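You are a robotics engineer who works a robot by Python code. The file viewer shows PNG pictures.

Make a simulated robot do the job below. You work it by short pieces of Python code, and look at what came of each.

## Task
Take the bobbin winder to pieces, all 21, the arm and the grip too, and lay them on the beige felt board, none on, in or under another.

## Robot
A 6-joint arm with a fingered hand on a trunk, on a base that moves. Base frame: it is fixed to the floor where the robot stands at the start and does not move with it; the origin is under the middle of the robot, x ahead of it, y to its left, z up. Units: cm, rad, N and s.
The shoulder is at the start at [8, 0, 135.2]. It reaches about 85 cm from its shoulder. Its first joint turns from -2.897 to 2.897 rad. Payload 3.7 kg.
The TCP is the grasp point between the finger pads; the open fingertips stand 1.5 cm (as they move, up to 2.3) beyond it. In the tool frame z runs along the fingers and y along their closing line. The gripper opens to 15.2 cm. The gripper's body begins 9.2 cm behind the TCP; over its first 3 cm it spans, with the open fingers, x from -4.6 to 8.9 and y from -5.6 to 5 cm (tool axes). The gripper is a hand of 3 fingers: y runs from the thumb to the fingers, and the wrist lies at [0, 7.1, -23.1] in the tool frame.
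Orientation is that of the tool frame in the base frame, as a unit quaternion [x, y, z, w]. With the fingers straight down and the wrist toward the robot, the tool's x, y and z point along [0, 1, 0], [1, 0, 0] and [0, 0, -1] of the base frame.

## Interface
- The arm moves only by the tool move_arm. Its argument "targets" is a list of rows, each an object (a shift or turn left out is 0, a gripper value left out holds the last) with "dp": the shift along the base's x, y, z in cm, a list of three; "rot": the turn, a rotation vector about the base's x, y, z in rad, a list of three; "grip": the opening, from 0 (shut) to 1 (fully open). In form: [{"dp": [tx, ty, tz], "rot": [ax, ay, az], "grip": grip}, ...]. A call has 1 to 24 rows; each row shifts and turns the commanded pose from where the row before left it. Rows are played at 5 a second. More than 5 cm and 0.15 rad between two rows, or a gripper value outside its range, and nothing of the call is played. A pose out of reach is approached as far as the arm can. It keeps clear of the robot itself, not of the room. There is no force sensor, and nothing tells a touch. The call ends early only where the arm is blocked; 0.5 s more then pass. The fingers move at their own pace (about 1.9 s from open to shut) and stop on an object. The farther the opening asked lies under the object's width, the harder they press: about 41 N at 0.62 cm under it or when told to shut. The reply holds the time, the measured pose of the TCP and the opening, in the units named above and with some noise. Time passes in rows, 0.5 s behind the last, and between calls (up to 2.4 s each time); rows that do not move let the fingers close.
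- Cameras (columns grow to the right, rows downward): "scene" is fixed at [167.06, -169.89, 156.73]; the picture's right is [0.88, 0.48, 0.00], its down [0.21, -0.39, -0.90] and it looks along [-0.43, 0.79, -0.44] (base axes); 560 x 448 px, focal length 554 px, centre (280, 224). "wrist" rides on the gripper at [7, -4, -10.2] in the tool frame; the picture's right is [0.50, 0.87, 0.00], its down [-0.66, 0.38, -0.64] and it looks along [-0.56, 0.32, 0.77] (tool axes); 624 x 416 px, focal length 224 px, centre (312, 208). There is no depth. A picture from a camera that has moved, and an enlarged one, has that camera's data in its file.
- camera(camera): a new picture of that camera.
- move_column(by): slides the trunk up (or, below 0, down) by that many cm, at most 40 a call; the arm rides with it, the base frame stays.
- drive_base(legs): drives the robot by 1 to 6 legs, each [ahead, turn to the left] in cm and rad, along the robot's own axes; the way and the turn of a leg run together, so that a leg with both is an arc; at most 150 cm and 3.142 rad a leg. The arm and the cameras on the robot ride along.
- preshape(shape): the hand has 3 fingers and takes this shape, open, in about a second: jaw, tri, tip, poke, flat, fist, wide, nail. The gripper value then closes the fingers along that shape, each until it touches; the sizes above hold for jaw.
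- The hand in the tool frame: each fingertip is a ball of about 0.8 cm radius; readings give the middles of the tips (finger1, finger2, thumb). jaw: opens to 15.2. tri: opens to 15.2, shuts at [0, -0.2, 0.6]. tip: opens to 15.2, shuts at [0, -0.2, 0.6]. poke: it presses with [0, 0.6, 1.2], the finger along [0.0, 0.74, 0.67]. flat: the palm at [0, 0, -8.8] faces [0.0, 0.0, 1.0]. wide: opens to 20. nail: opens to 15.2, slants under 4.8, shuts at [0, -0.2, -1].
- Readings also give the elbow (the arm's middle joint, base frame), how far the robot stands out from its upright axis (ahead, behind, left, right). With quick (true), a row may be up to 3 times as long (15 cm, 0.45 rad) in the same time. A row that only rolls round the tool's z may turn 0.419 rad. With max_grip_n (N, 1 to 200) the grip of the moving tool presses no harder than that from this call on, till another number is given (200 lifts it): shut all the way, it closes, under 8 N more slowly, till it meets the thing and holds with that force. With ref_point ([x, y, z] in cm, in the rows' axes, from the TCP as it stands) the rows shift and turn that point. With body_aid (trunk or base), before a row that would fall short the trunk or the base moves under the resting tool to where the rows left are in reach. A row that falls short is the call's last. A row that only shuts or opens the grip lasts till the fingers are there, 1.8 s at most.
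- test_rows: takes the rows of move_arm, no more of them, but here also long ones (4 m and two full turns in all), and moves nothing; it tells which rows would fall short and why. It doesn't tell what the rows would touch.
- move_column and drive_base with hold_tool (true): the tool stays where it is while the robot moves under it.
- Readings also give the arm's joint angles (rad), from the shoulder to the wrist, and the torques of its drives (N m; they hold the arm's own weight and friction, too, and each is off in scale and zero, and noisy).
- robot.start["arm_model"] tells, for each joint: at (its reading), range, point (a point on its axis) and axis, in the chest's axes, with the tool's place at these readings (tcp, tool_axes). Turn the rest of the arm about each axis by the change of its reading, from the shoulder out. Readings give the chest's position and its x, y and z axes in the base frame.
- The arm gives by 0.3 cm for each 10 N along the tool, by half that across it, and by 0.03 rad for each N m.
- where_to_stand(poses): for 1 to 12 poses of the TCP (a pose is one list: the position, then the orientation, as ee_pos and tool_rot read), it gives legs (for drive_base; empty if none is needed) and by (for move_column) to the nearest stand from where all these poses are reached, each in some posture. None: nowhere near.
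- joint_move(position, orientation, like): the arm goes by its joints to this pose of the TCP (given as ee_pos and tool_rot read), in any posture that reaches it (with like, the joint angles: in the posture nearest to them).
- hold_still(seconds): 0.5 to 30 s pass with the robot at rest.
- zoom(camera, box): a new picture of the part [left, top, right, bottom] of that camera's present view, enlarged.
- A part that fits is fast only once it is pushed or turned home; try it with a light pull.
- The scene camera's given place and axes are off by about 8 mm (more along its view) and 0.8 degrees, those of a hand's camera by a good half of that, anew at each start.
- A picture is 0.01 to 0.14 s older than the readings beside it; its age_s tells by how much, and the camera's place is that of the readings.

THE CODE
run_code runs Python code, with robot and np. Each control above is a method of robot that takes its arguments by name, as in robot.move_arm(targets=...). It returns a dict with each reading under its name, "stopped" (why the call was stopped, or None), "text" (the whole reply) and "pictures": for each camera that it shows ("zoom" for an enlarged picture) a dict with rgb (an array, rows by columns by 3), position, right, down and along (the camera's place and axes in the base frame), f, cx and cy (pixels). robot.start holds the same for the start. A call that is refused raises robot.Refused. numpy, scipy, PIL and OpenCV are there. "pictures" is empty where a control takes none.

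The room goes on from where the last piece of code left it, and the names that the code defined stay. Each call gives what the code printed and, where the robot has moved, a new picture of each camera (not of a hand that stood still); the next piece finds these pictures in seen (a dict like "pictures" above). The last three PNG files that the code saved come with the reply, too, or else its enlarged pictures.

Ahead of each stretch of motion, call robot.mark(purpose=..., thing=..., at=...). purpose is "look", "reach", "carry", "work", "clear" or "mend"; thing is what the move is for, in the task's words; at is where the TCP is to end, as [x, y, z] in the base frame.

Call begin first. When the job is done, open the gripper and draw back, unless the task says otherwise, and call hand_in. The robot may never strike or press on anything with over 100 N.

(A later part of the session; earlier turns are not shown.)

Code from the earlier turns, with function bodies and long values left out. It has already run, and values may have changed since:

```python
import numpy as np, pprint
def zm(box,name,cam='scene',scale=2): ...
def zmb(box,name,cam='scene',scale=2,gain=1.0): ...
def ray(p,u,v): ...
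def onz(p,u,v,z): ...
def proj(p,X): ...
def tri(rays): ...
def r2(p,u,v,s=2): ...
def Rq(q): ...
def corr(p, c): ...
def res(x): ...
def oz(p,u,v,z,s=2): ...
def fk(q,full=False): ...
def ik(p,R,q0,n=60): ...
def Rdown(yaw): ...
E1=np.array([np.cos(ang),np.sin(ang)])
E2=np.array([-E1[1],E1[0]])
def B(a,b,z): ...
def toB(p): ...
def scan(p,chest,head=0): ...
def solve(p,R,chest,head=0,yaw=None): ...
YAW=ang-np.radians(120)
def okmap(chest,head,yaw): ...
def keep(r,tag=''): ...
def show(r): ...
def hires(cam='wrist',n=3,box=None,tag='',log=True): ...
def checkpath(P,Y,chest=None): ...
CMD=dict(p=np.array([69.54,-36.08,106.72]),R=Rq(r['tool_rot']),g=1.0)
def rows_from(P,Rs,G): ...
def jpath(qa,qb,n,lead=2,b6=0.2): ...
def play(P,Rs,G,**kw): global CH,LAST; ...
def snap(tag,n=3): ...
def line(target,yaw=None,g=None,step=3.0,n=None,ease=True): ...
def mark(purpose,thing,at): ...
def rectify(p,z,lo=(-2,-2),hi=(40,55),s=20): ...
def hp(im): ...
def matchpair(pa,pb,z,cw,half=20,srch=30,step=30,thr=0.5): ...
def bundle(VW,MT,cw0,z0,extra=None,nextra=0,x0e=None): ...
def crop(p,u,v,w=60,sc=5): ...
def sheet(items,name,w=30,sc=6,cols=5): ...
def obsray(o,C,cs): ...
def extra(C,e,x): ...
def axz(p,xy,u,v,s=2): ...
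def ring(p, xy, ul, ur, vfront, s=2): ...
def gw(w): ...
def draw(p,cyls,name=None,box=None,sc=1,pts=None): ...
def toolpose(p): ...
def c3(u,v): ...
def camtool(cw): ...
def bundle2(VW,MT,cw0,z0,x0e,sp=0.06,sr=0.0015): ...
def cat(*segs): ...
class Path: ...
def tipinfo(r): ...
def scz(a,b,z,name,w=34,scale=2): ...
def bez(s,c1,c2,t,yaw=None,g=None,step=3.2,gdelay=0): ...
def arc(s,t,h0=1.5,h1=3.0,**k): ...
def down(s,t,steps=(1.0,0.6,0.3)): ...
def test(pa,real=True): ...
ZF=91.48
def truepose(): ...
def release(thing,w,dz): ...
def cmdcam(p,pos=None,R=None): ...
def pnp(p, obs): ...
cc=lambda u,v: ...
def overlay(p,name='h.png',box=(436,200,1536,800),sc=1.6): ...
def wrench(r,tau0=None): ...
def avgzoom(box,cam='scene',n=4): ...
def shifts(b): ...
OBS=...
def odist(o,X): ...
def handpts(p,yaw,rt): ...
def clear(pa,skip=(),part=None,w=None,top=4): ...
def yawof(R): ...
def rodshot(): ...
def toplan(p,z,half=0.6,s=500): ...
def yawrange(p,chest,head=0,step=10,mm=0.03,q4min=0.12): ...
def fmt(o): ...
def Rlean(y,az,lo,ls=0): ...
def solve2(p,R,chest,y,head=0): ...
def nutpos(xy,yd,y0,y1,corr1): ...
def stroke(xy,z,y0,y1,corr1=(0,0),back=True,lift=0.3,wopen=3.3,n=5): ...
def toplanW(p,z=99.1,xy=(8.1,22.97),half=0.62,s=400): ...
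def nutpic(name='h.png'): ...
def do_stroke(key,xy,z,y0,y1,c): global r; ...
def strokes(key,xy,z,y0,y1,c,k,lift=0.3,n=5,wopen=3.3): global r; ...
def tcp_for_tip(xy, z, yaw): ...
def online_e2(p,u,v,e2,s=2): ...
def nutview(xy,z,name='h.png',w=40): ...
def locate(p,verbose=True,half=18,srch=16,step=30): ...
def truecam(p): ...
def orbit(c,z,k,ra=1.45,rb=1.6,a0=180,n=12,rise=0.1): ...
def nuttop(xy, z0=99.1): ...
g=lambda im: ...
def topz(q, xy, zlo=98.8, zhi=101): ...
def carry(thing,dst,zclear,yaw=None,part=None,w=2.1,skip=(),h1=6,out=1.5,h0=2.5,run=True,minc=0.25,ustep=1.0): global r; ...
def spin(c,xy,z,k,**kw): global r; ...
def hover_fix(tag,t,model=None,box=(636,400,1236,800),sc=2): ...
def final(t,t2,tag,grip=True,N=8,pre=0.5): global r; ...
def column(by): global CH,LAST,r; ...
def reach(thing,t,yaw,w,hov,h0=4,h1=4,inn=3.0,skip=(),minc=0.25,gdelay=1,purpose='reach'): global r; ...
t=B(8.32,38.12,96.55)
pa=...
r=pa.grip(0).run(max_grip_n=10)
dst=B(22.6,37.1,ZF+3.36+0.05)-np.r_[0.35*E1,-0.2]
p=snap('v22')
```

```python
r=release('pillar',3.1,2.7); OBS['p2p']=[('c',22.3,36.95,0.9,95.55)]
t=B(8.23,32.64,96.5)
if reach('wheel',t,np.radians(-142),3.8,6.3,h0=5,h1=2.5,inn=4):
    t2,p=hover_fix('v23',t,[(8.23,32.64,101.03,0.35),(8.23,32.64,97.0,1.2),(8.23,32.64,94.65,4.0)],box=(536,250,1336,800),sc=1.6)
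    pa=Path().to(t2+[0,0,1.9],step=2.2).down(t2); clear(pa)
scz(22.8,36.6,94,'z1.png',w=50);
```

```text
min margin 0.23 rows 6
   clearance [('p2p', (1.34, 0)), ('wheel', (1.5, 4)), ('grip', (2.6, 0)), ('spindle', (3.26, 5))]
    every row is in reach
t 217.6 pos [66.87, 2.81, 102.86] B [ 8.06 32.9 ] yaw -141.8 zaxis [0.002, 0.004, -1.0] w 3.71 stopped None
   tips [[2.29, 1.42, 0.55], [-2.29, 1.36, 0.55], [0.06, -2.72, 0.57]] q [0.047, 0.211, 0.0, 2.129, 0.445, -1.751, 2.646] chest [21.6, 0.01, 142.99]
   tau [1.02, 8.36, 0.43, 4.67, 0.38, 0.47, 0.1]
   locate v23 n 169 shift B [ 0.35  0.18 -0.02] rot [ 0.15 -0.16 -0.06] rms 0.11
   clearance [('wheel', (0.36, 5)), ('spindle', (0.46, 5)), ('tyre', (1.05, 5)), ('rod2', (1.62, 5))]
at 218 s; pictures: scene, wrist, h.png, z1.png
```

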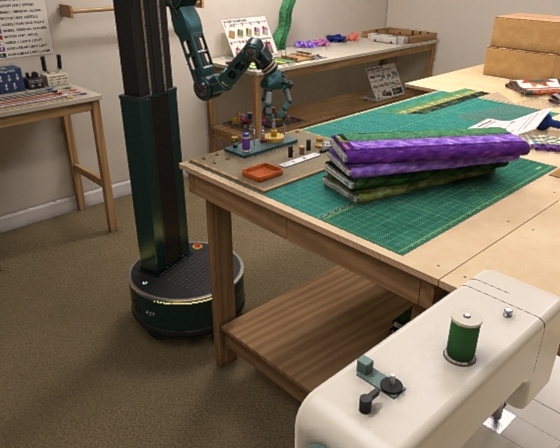

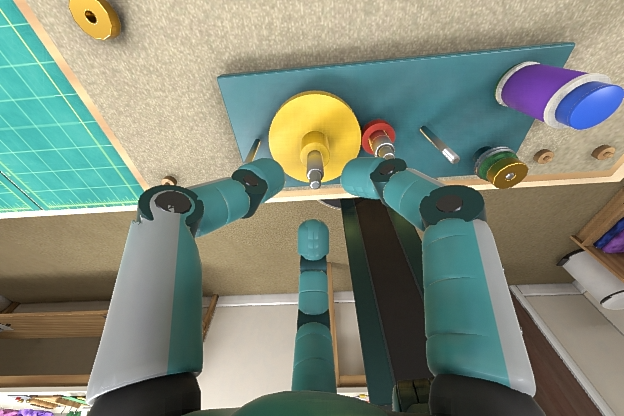

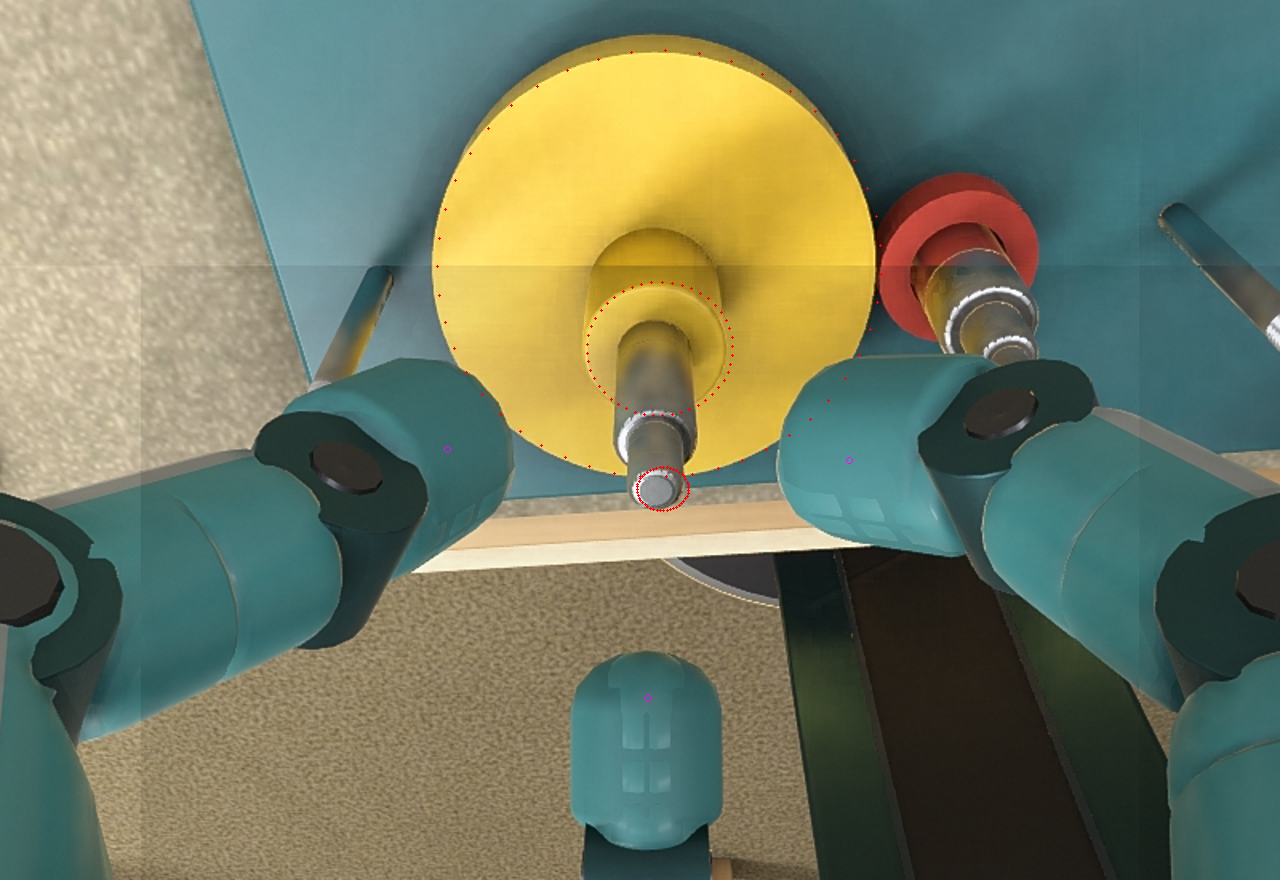

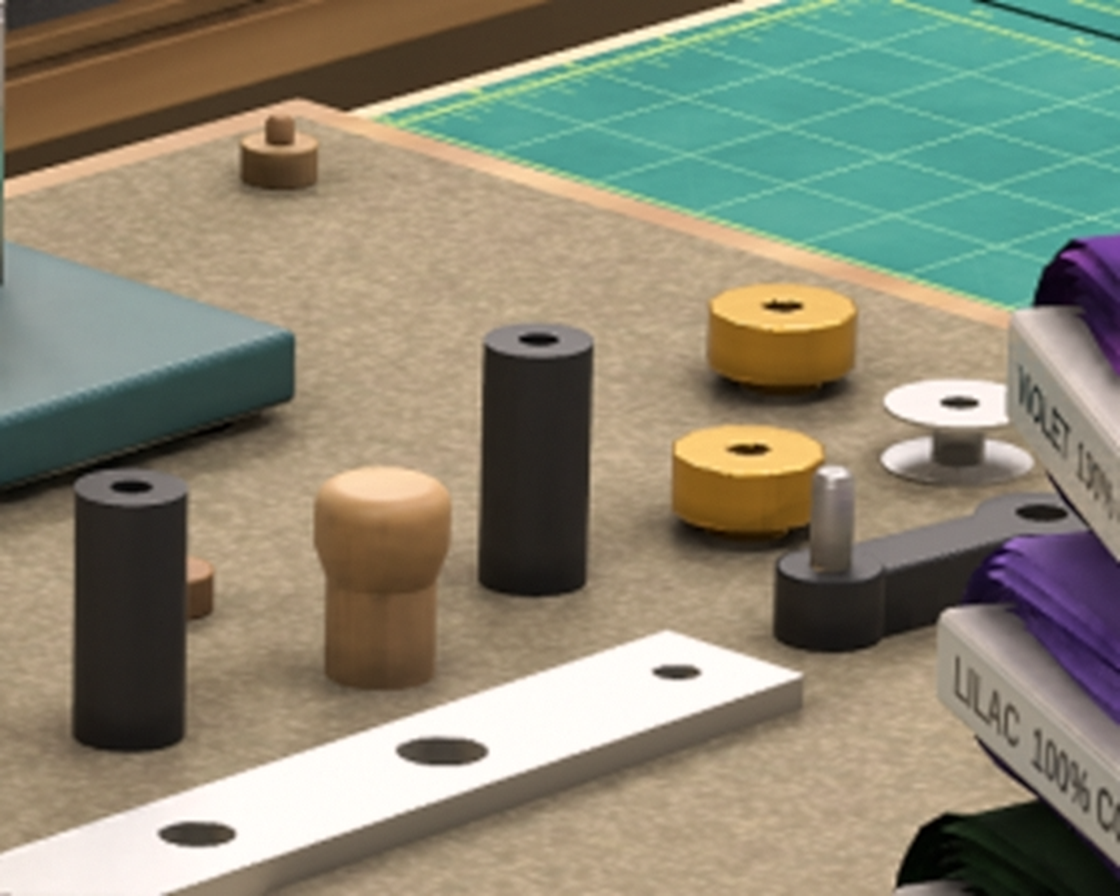

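```python
t2=t2+np.r_[0.09*E2,0.15]
pa=Path().to(t2+[0,0,1.9],yaw=np.radians(-134),step=2.2).down(t2); clear(pa)
r=pa.grip(0).run(max_grip_n=15); show(r); tipinfo(r)
p=snap('v24'); x=locate(p); zg=p['true'][2]; print(zg)
tau_a=np.array(r['joint torques'])
mark('work','wheel',CMD['p']+[0,0,1.5]); r=Path().up(1.5,n=4).run(); show(r); tipinfo(r); print(wrench(r,tau_a))
scz(8.2,31,95.5,'z1.png',w=44);
```

```text
clearance [('wheel', (0.47, 3)), ('rod2', (0.94, 5)), ('spindle', (1.03, 5)), ('tyre', (1.43, 5))]
t 220.7 pos [66.61, 2.9, 96.35] B [ 7.79 32.91] yaw -133.9 zaxis [-0.0, 0.004, -1.0] w 1.88 stopped None
   tips [[1.66, 0.97, 0.57], [-1.39, 0.83, 0.5], [0.05, -1.62, 0.54]] q [0.072, 0.126, 0.0, 1.962, 0.52, -1.592, 2.414] chest [21.66, 0.02, 142.99]
   tau [1.02, 7.57, 0.32, 5.88, 0.37, 0.37, 0.04]
   tip radii [1.92 1.62 1.62] z [0.57 0.5  0.54] circle r 1.72 centre offset B [ 0.11 -0.17]
   locate v24 n 136 shift B [ 0.23  0.18 -0.28] rot [ 0.24  0.13 -0.22] rms 0.15
96.39397340869287
t 221.9 pos [66.54, 2.87, 97.77] B [ 7.73 32.87] yaw -133.9 zaxis [0.001, 0.004, -1.0] w 1.85 stopped None
   tips [[1.66, 0.97, 0.57], [-1.39, 0.83, 0.5], [0.05, -1.62, 0.54]] q [0.075, 0.143, 0.0, 2.004, 0.524, -1.644, 2.44] chest [21.68, 0.05, 142.99]
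   tau [0.79, 8.85, 0.51, 5.7, 0.1, 0.35, 0.01]
   tip radii [1.92 1.62 1.62] z [0.57 0.5  0.54] circle r 1.72 centre offset B [ 0.11 -0.17]
[ 2.33  0.24 -0.38]
at 222 s; pictures: scene, wrist, z1.png
```

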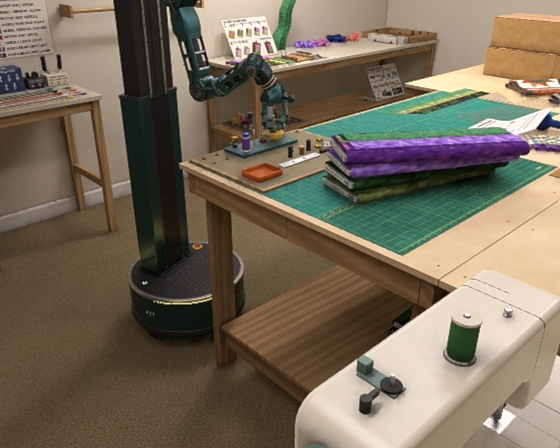

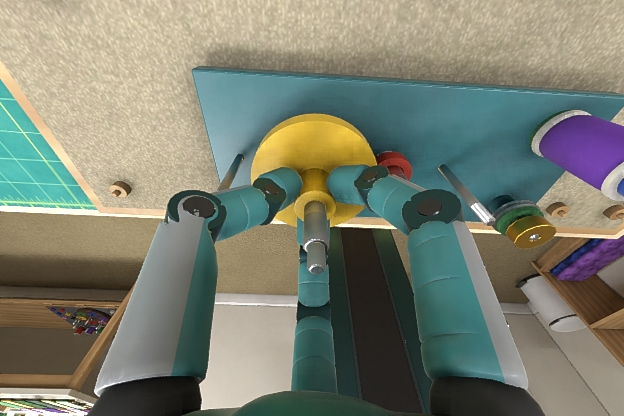

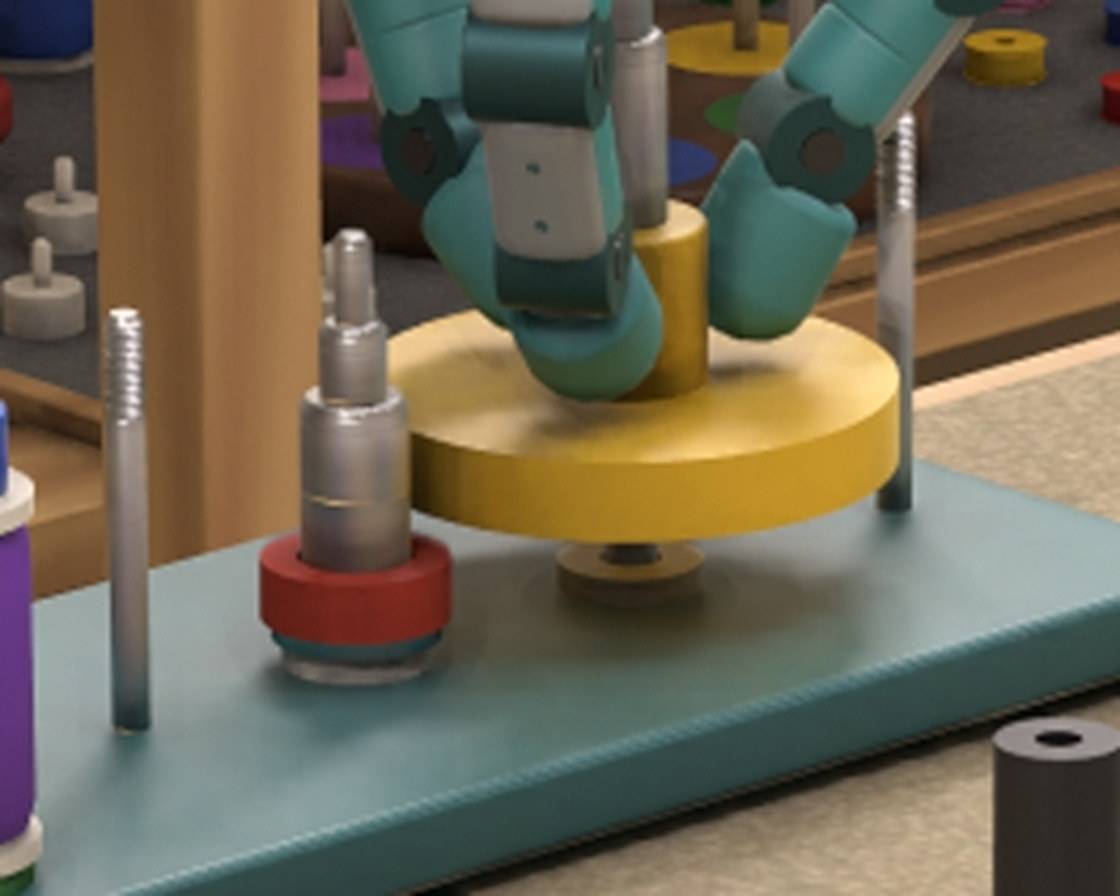

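```python
del OBS['wheel']
mark('carry','wheel',B(10.3,46.5,94.5)); r=Path().to(np.r_[CMD['p'][:2],103.2],step=1.3).run(); show(r); tipinfo(r)
scz(8.2,31,97,'z1.png',w=44);
```

```text
t 223.2 pos [66.69, 2.76, 102.96] B [ 7.91 32.8 ] yaw -133.9 zaxis [-0.0, 0.004, -1.0] w 1.8 stopped None
   tips [[1.61, 0.94, 0.59], [-1.39, 0.83, 0.5], [0.05, -1.62, 0.54]] q [0.075, 0.222, 0.0, 2.114, 0.538, -1.806, 2.536] chest [21.67, 0.01, 142.99]
   tau [0.94, 9.46, 0.51, 5.19, 0.46, 0.5, 0.07]
   tip radii [1.86 1.62 1.62] z [0.59 0.5  0.54] circle r 1.70 centre offset B [ 0.09 -0.14]
at 223 s; pictures: scene, wrist, z1.png
```

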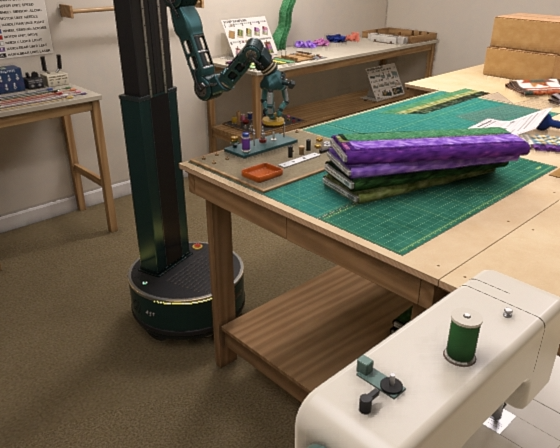

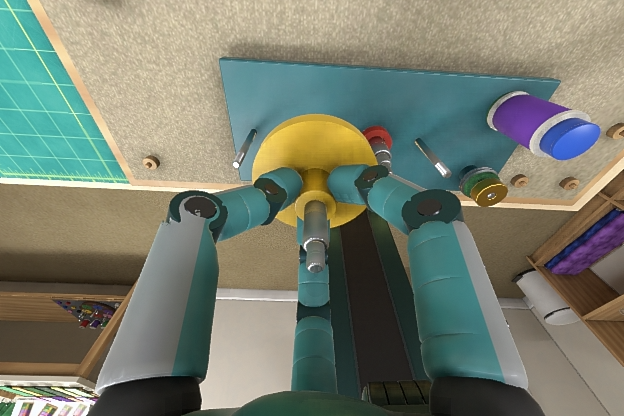

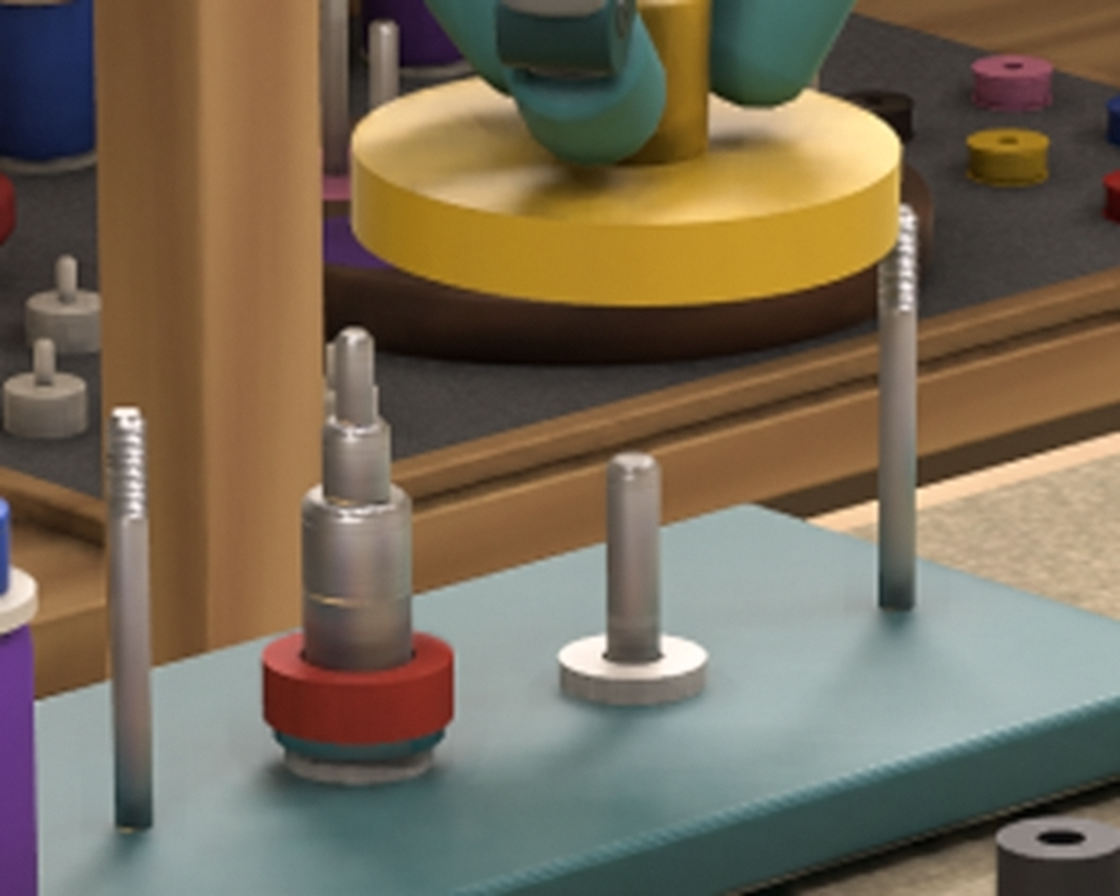

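```python
OBS['pinW']=[('c',8.23,32.72,0.4,96.5)]; OBS['washW']=[('c',8.23,32.72,1.1,93.45)]
dst=B(10.4,46.6,ZF+2.94+0.05)-np.r_[0.2*E1,-0.22]
pa=Path(); pa.bez(pa.p+np.r_[3*E1+5*E2,0.5],dst+np.r_[0.5*E1+0.8*E2,9],dst+[0,0,1.9],yaw=np.radians(-126),step=2.6).down(dst)
test(pa); c=clear(pa,part=[(0,0,4.0,3.15),(0,0,2.0,3.15),(0,0,3.0,3.15)],w=3.8)
print(np.round([np.r_[toB(q),q[2]] for q in pa.P],1).tolist())
```

```text
margins [0.21, 0.24, 0.27, 0.32, 0.38, 0.43, 0.46, 0.5, 0.51, 0.52, 0.52]
every row is in reach
   clearance [('rod2', (0.44, 4)), ('spindle', (1.22, 0)), ('frame', (1.5, 10)), ('pegs', (2.22, 10))]
[[8.6, 34.1, 103.3], [9.4, 36.1, 103.4], [9.9, 38.6, 103.3], [10.3, 41.3, 102.9], [10.5, 43.8, 101.9], [10.5, 45.8, 100.3], [10.3, 46.6, 98.3], [10.2, 46.6, 96.6], [10.2, 46.6, 95.6], [10.2, 46.6, 95.0], [10.2, 46.6, 94.7]]
at 223 s; pictures: scene, wrist
```

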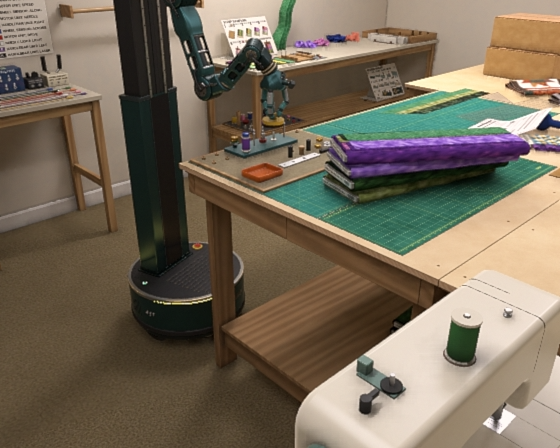

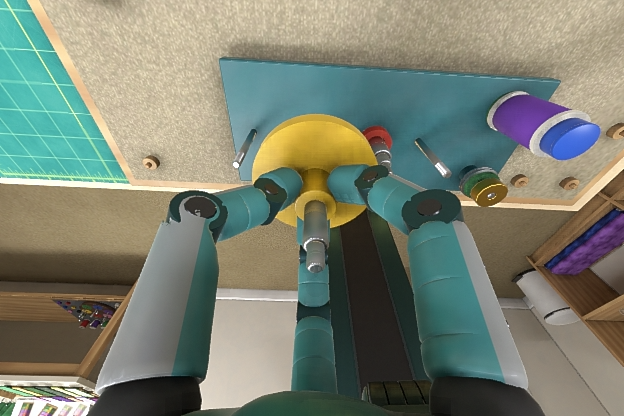

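```python
pa=Path(); pa.bez(pa.p+np.r_[3*E1+5*E2,2.0],dst+np.r_[0.5*E1+0.8*E2,10],dst+[0,0,1.9],yaw=np.radians(-126),step=2.6).down(dst)
test(pa); c=clear(pa,part=[(0,0,4.0,3.15),(0,0,2.0,3.15),(0,0,3.0,3.15)],w=3.8)
if c>0.7:
    r=pa.run(); show(r); tipinfo(r)
    p=snap('v25'); x=locate(p); print(p['true'][2]-ZF if x is not None else None)
    scz(10.4,46.6,94,'z1.png',w=50);
```

```text
margins [0.2, 0.21, 0.25, 0.3, 0.37, 0.43, 0.46, 0.5, 0.51, 0.52, 0.52]
every row is in reach
   clearance [('rod2', (1.19, 4)), ('spindle', (1.22, 0)), ('frame', (1.5, 10)), ('pegs', (2.22, 10))]
t 225.9 pos [72.93, 15.63, 94.53] B [10.2  46.92] yaw -125.9 zaxis [-0.002, 0.001, -1.0] w 1.8 stopped None
   tips [[1.57, 0.88, 0.59], [-1.39, 0.83, 0.5], [0.05, -1.62, 0.54]] q [-0.248, 0.34, 0.0, 1.58, 0.435, -1.37, 2.478] chest [21.68, 0.02, 142.99]
   tau [0.79, 12.08, 0.51, 6.6, 0.44, 0.42, 0.07]
   tip radii [1.8  1.62 1.62] z [0.59 0.5  0.54] circle r 1.68 centre offset B [ 0.08 -0.09]
   locate v25 n 69 shift B [ 0.37  0.21 -0.15] rot [-0.03  0.2  -0.17] rms 0.18
3.061919569674231
at 226 s; pictures: scene, wrist, z1.png
```

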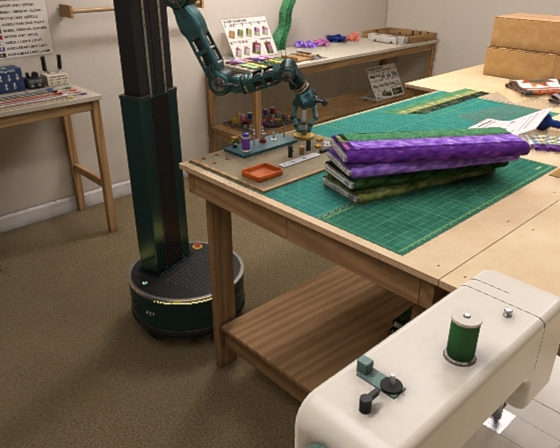

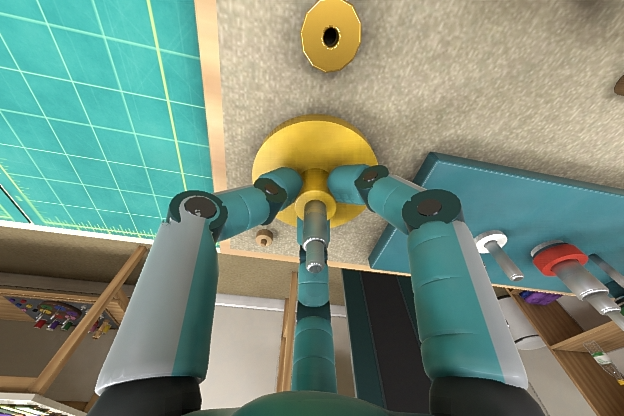

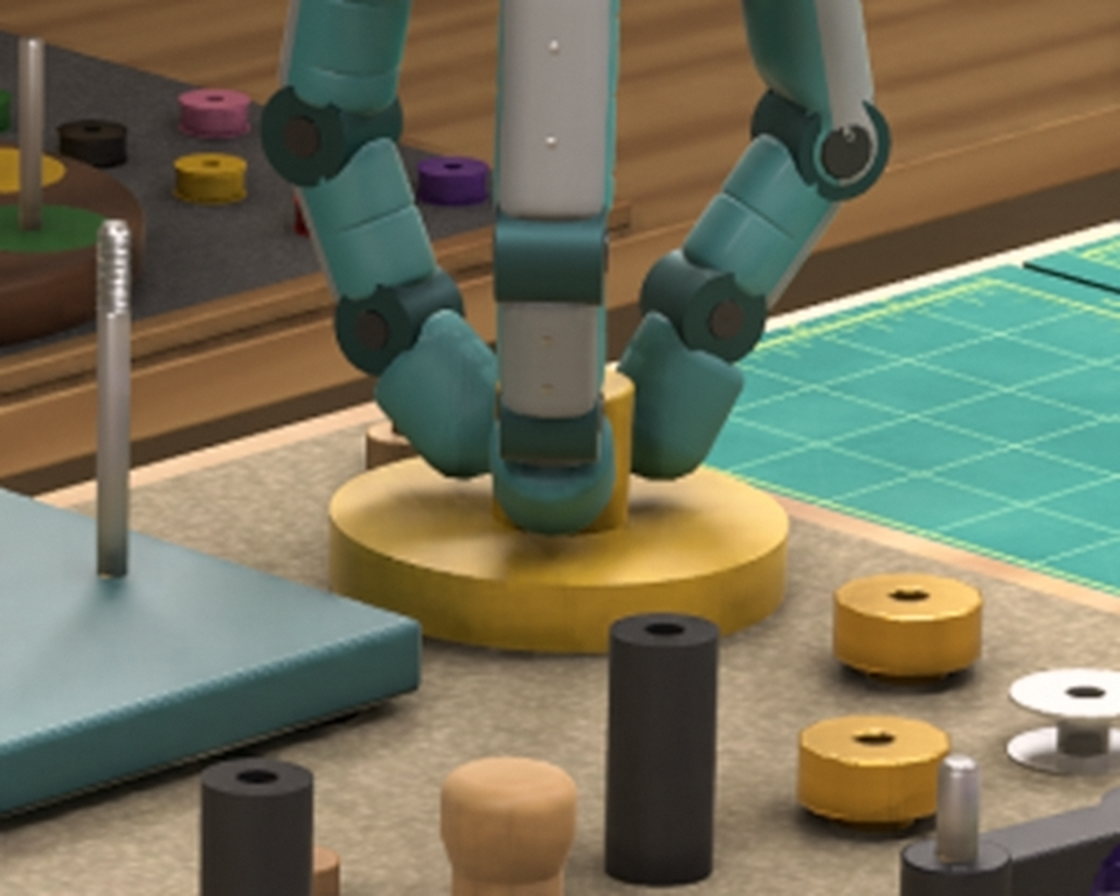

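```python
mark('clear','wheel',CMD['p']+[0,0,6.6])
r=Path().grip(gw(3.9)).up(6.6,n=3).run()
OBS['wheelp']=[('c',10.6,46.7,0.4,99.1),('c',10.6,46.7,0.6,97.9),('c',10.6,46.7,1.2,95.05),('c',10.6,46.7,4.0,92.7)]
t=B(8.21,27.3,94.55)
if reach('tyre',t,np.radians(-142),3.9,6.8,h0=2.0,h1=2.0,inn=3):
    t2,p=hover_fix('v26',t,[(8.21,27.3,99.4,0.25),(8.21,27.3,97.0,0.8),(8.21,27.3,94.65,1.4),(8.23,32.72,93.45,1.1),(8.23,32.72,96.45,0.35)],box=(536,300,1336,800),sc=1.6)
    pa=Path().to(t2+[0,0,1.9],step=2.2).down(t2); clear(pa,skip=('tyre',))
scz(12,44,94,'z1.png',w=60);
```

```text
min margin 0.22 rows 7
   clearance [('spindle', (1.67, 6)), ('wheelp', (1.68, 0)), ('rod1', (1.76, 6)), ('rod2', (2.77, 2))]
    every row is in reach
t 229.8 pos [65.29, -2.18, 101.51] B [ 7.98 27.67] yaw -142.0 zaxis [0.004, 0.0, -1.0] w 3.85 stopped None
   tips [[2.46, 1.39, 0.64], [-2.43, 1.3, 0.67], [-0.01, -2.77, 0.65]] q [0.215, 0.157, 0.0, 2.138, 0.532, -1.77, 2.512] chest [21.61, -0.01, 142.99]
   tau [0.03, 7.25, 0.43, 4.72, 0.31, 0.45, 0.03]
   locate v26 n 105 shift B [ 0.25  0.22 -0.07] rot [ 0.11 -0.25 -0.15] rms 0.13
   clearance [('base', (0.17, 5)), ('rod1', (0.2, 2)), ('spindle', (0.44, 5)), ('pinW', (1.66, 4))]
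at 230 s; pictures: scene, wrist, h.png, z1.png
```

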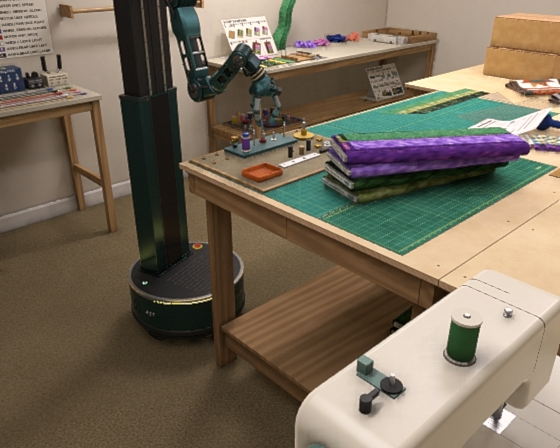

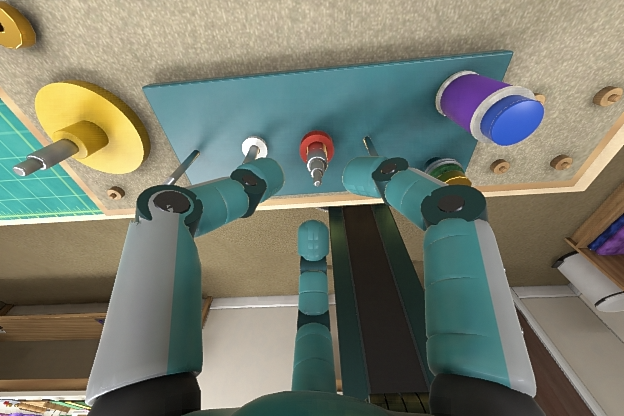

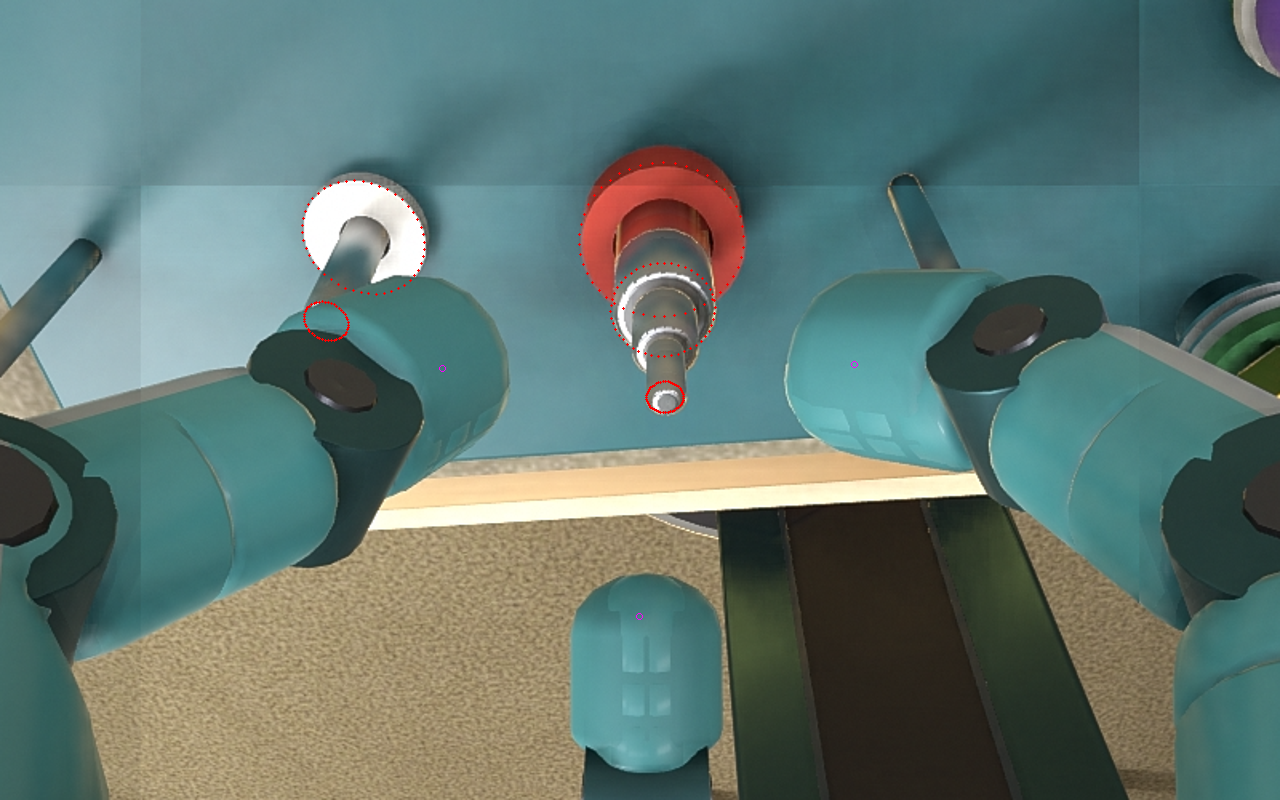

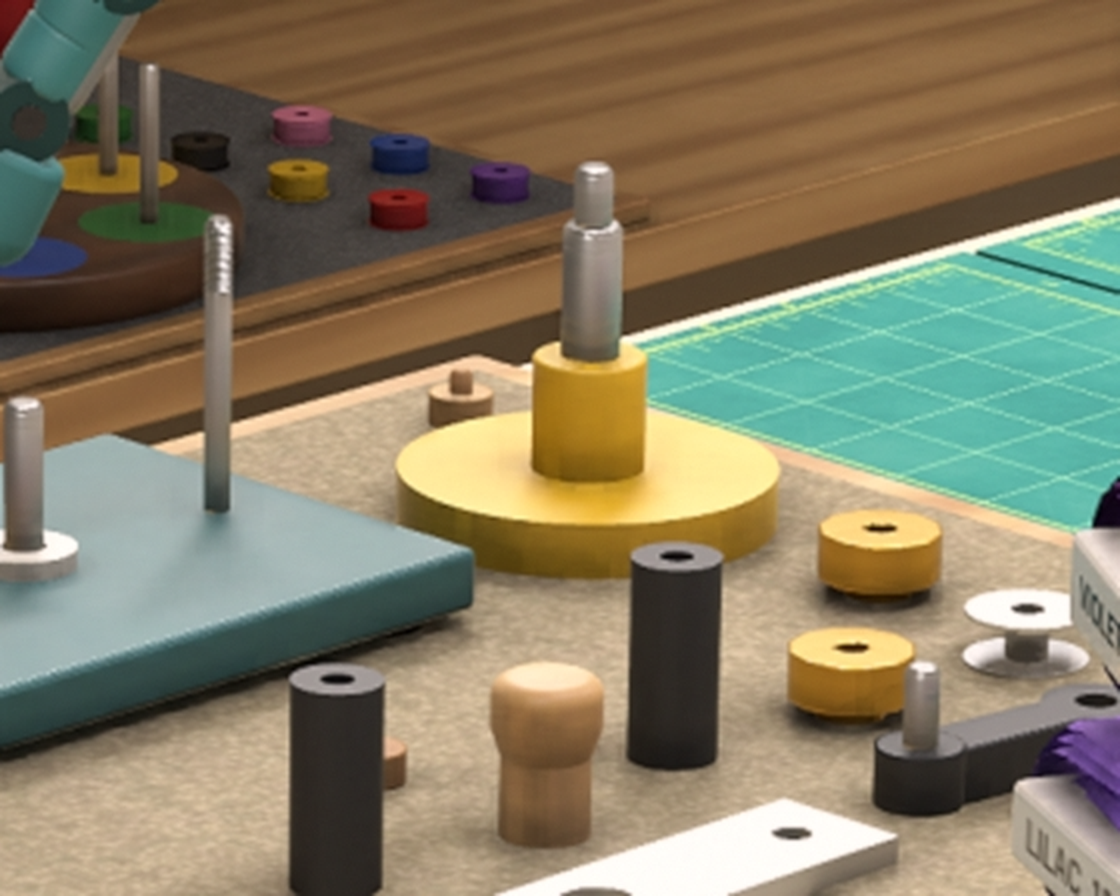

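```python
t2=t2+[0,0,0.15]
pa=Path().to(t2+[0,0,3.5],yaw=np.radians(-130),n=2).to(t2+[0,0,1.3],n=1).to(t2+[0,0,0.5],n=1); test(pa); c=clear(pa,skip=('tyre',))
if c>0.35:
    r=pa.run(); p=snap('v27'); x=locate(p); t3=t-x[:3]
    r=Path().to(t3,n=2).grip(0).run(max_grip_n=8); show(r); tipinfo(r)
    scz(8.2,27.3,95,'z1.png',w=36); zm([234,140,390,244],'z2.png',cam='wrist')
```

```text
margins [0.24, 0.24, 0.3, 0.33]
every row is in reach
   clearance [('spindle', (0.77, 3)), ('base', (0.82, 3)), ('rod1', (0.92, 1)), ('pinW', (0.94, 3))]
   locate v27 n 59 shift B [ 0.33  0.18 -0.17] rot [-0.11  0.12  0.04] rms 0.24
t 232.7 pos [65.13, -2.39, 94.47] B [ 7.88 27.42] yaw -129.6 zaxis [0.001, -0.004, -1.0] w 2.18 stopped None
   tips [[1.7, 0.99, 0.55], [-1.78, 1.05, 0.6], [0.04, -1.81, 0.6]] q [0.248, 0.099, 0.0, 1.922, 0.62, -1.655, 2.187] chest [21.66, 0.01, 142.99]
   tau [1.05, 6.68, 0.32, 5.29, 0.46, 0.29, 0.04]
   tip radii [1.97 2.07 1.81] z [0.55 0.6  0.6 ] circle r 1.95 centre offset B [-0.1  -0.11]
at 233 s; pictures: scene, wrist, z1.png, z2.png
```

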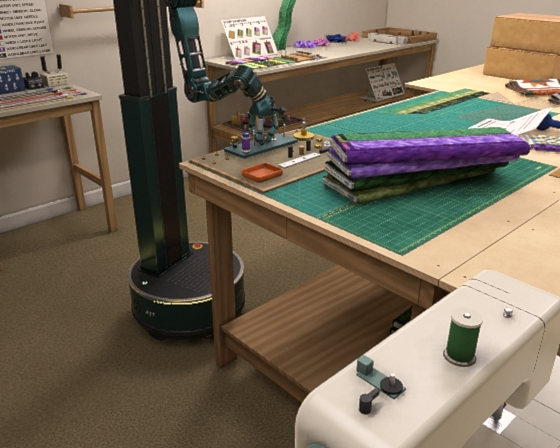

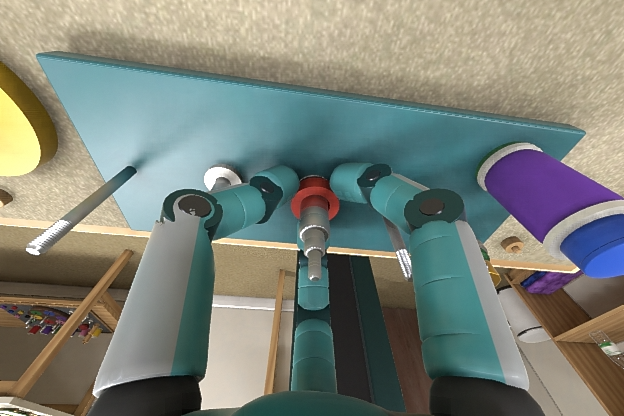

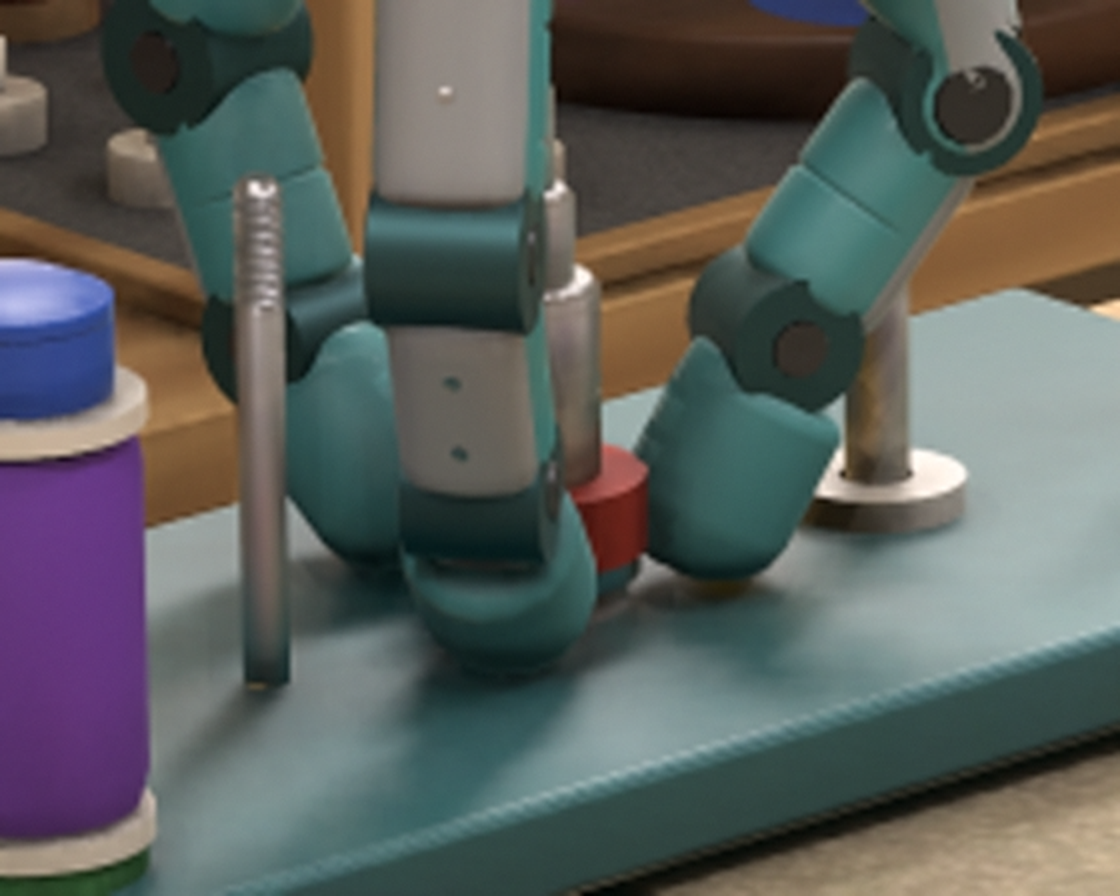

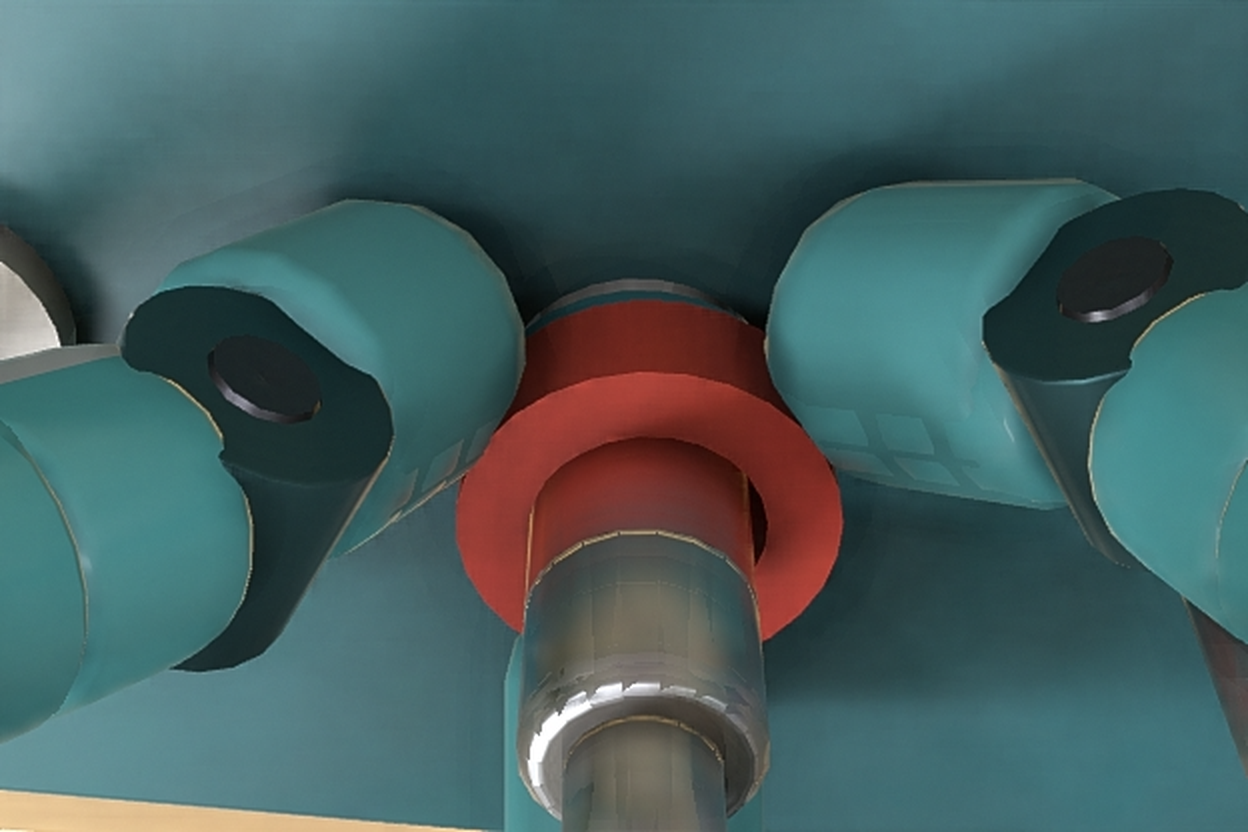

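```python
tau_a=np.array(r['joint torques'])
mark('work','tyre',CMD['p']+[0,0,1.5]); r=Path().to(CMD['p']+np.r_[0.05*E2,1.5],n=4).run(); show(r); tipinfo(r); print(wrench(r,tau_a))
scz(8.2,27.3,96,'z1.png',w=36); zm([234,140,390,244],'z2.png',cam='wrist');
```

```text
t 233.9 pos [65.17, -2.44, 95.99] B [ 7.94 27.39] yaw -129.6 zaxis [0.001, -0.004, -1.0] w 2.4 stopped None
   tips [[1.7, 0.99, 0.55], [-1.85, 0.99, 0.5], [0.04, -1.81, 0.6]] q [0.246, 0.115, 0.0, 1.965, 0.623, -1.702, 2.222] chest [21.64, 0.01, 142.99]
   tau [0.84, 7.45, 0.35, 5.22, 0.48, 0.25, 0.09]
   tip radii [1.97 2.1  1.81] z [0.55 0.5  0.6 ] circle r 1.96 centre offset B [-0.13 -0.11]
[1.17 0.3  0.1 ]
at 234 s; pictures: scene, wrist, z1.png, z2.png
```

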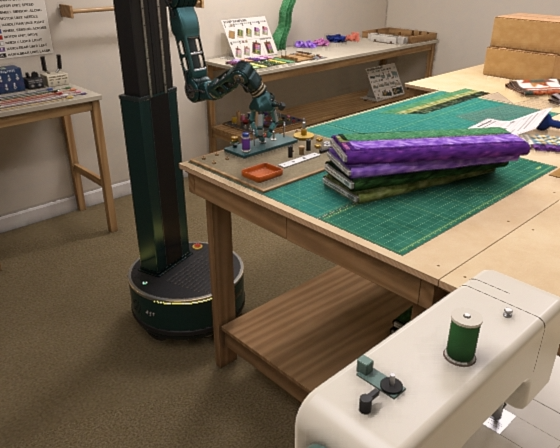

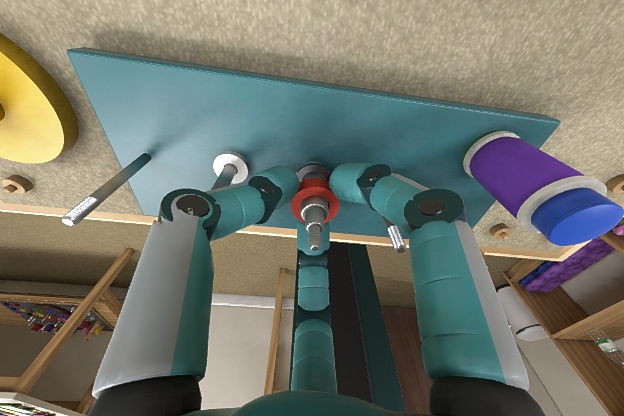

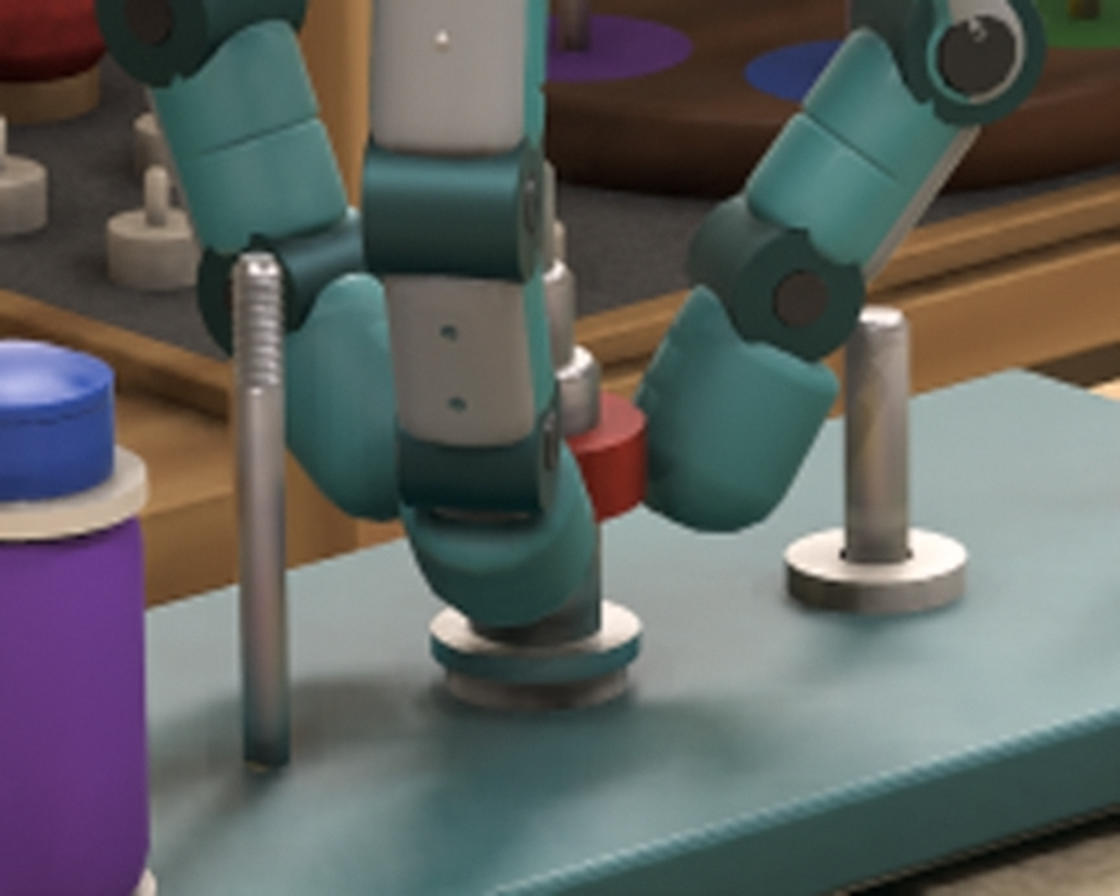

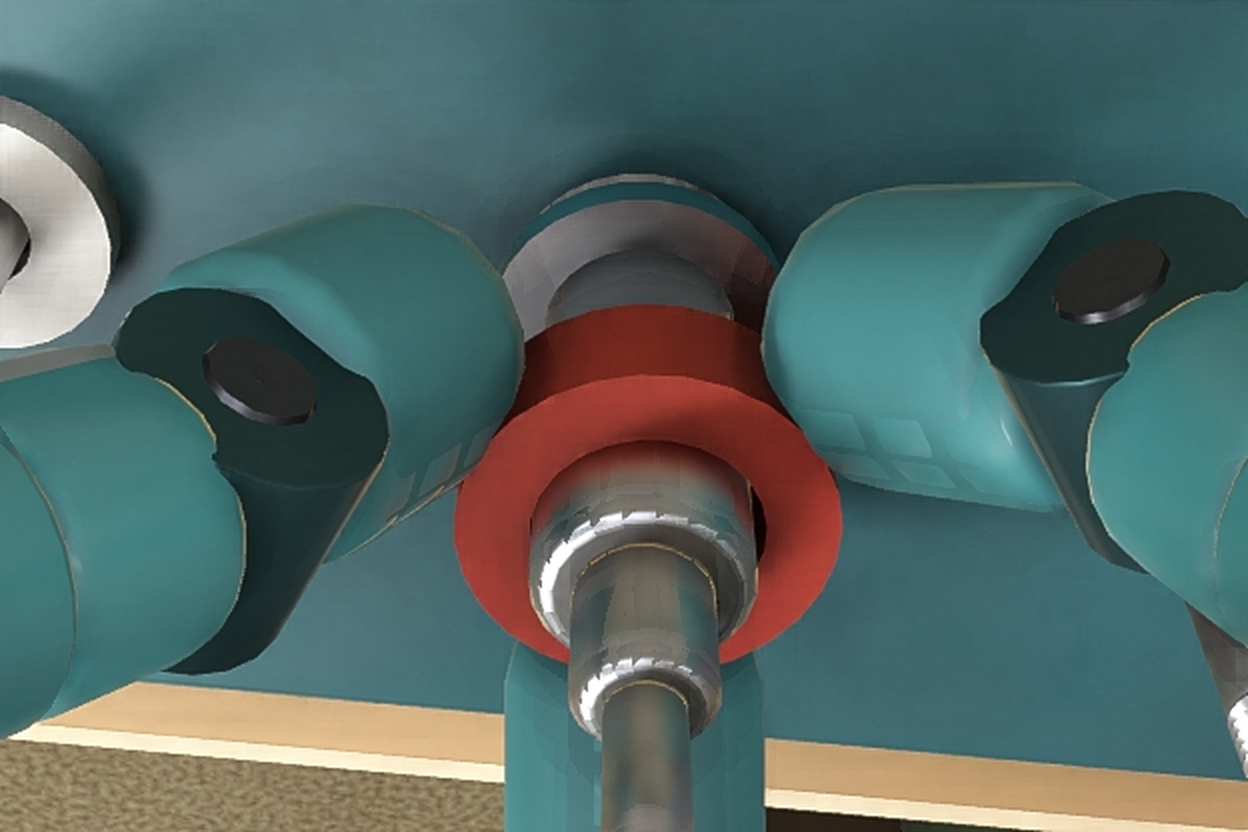

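```python
del OBS['tyre']
dst=B(18.6,26.2,ZF+1.35)-np.r_[0.3*E1+0.05*E2,-0.22]
ok=carry('tyre',dst,101.4,yaw=np.radians(-138),part=[(0,0,1.4,0.8)],w=3.9,skip=('spindle',),ustep=1.1,h0=0.8,out=5,h1=5)
p=snap('v28'); x=locate(p); print(p['true'][2]-ZF)
scz(18.6,26.2,93.5,'z1.png',w=50);
```

```text
min margin 0.14 rows 13
   clearance [('base', (0.29, 12)), ('rod1', (0.98, 1)), ('pinW', (1.16, 0)), ('grip', (1.32, 12))]
    every row is in reach
t 236.8 pos [74.79, -6.34, 92.88] B [18.27 26.4 ] yaw -137.8 zaxis [0.001, -0.003, -1.0] w 2.33 stopped None
   tips [[1.7, 0.99, 0.55], [-1.85, 0.99, 0.5], [0.04, -1.81, 0.6]] q [0.271, 0.361, 0.0, 1.485, 0.579, -1.449, 2.178] chest [21.64, -0.0, 142.99]
   tau [0.5, 10.6, 0.67, 5.9, 0.43, 0.36, 0.03]
   tip radii [1.97 2.1  1.81] z [0.55 0.5  0.6 ] circle r 1.96 centre offset B [-0.14 -0.09]
   locate v28 n 152 shift B [ 0.24  0.12 -0.12] rot [-0.05  0.03  0.07] rms 0.12
1.4461210542209528
at 237 s; pictures: scene, wrist, z1.png
```

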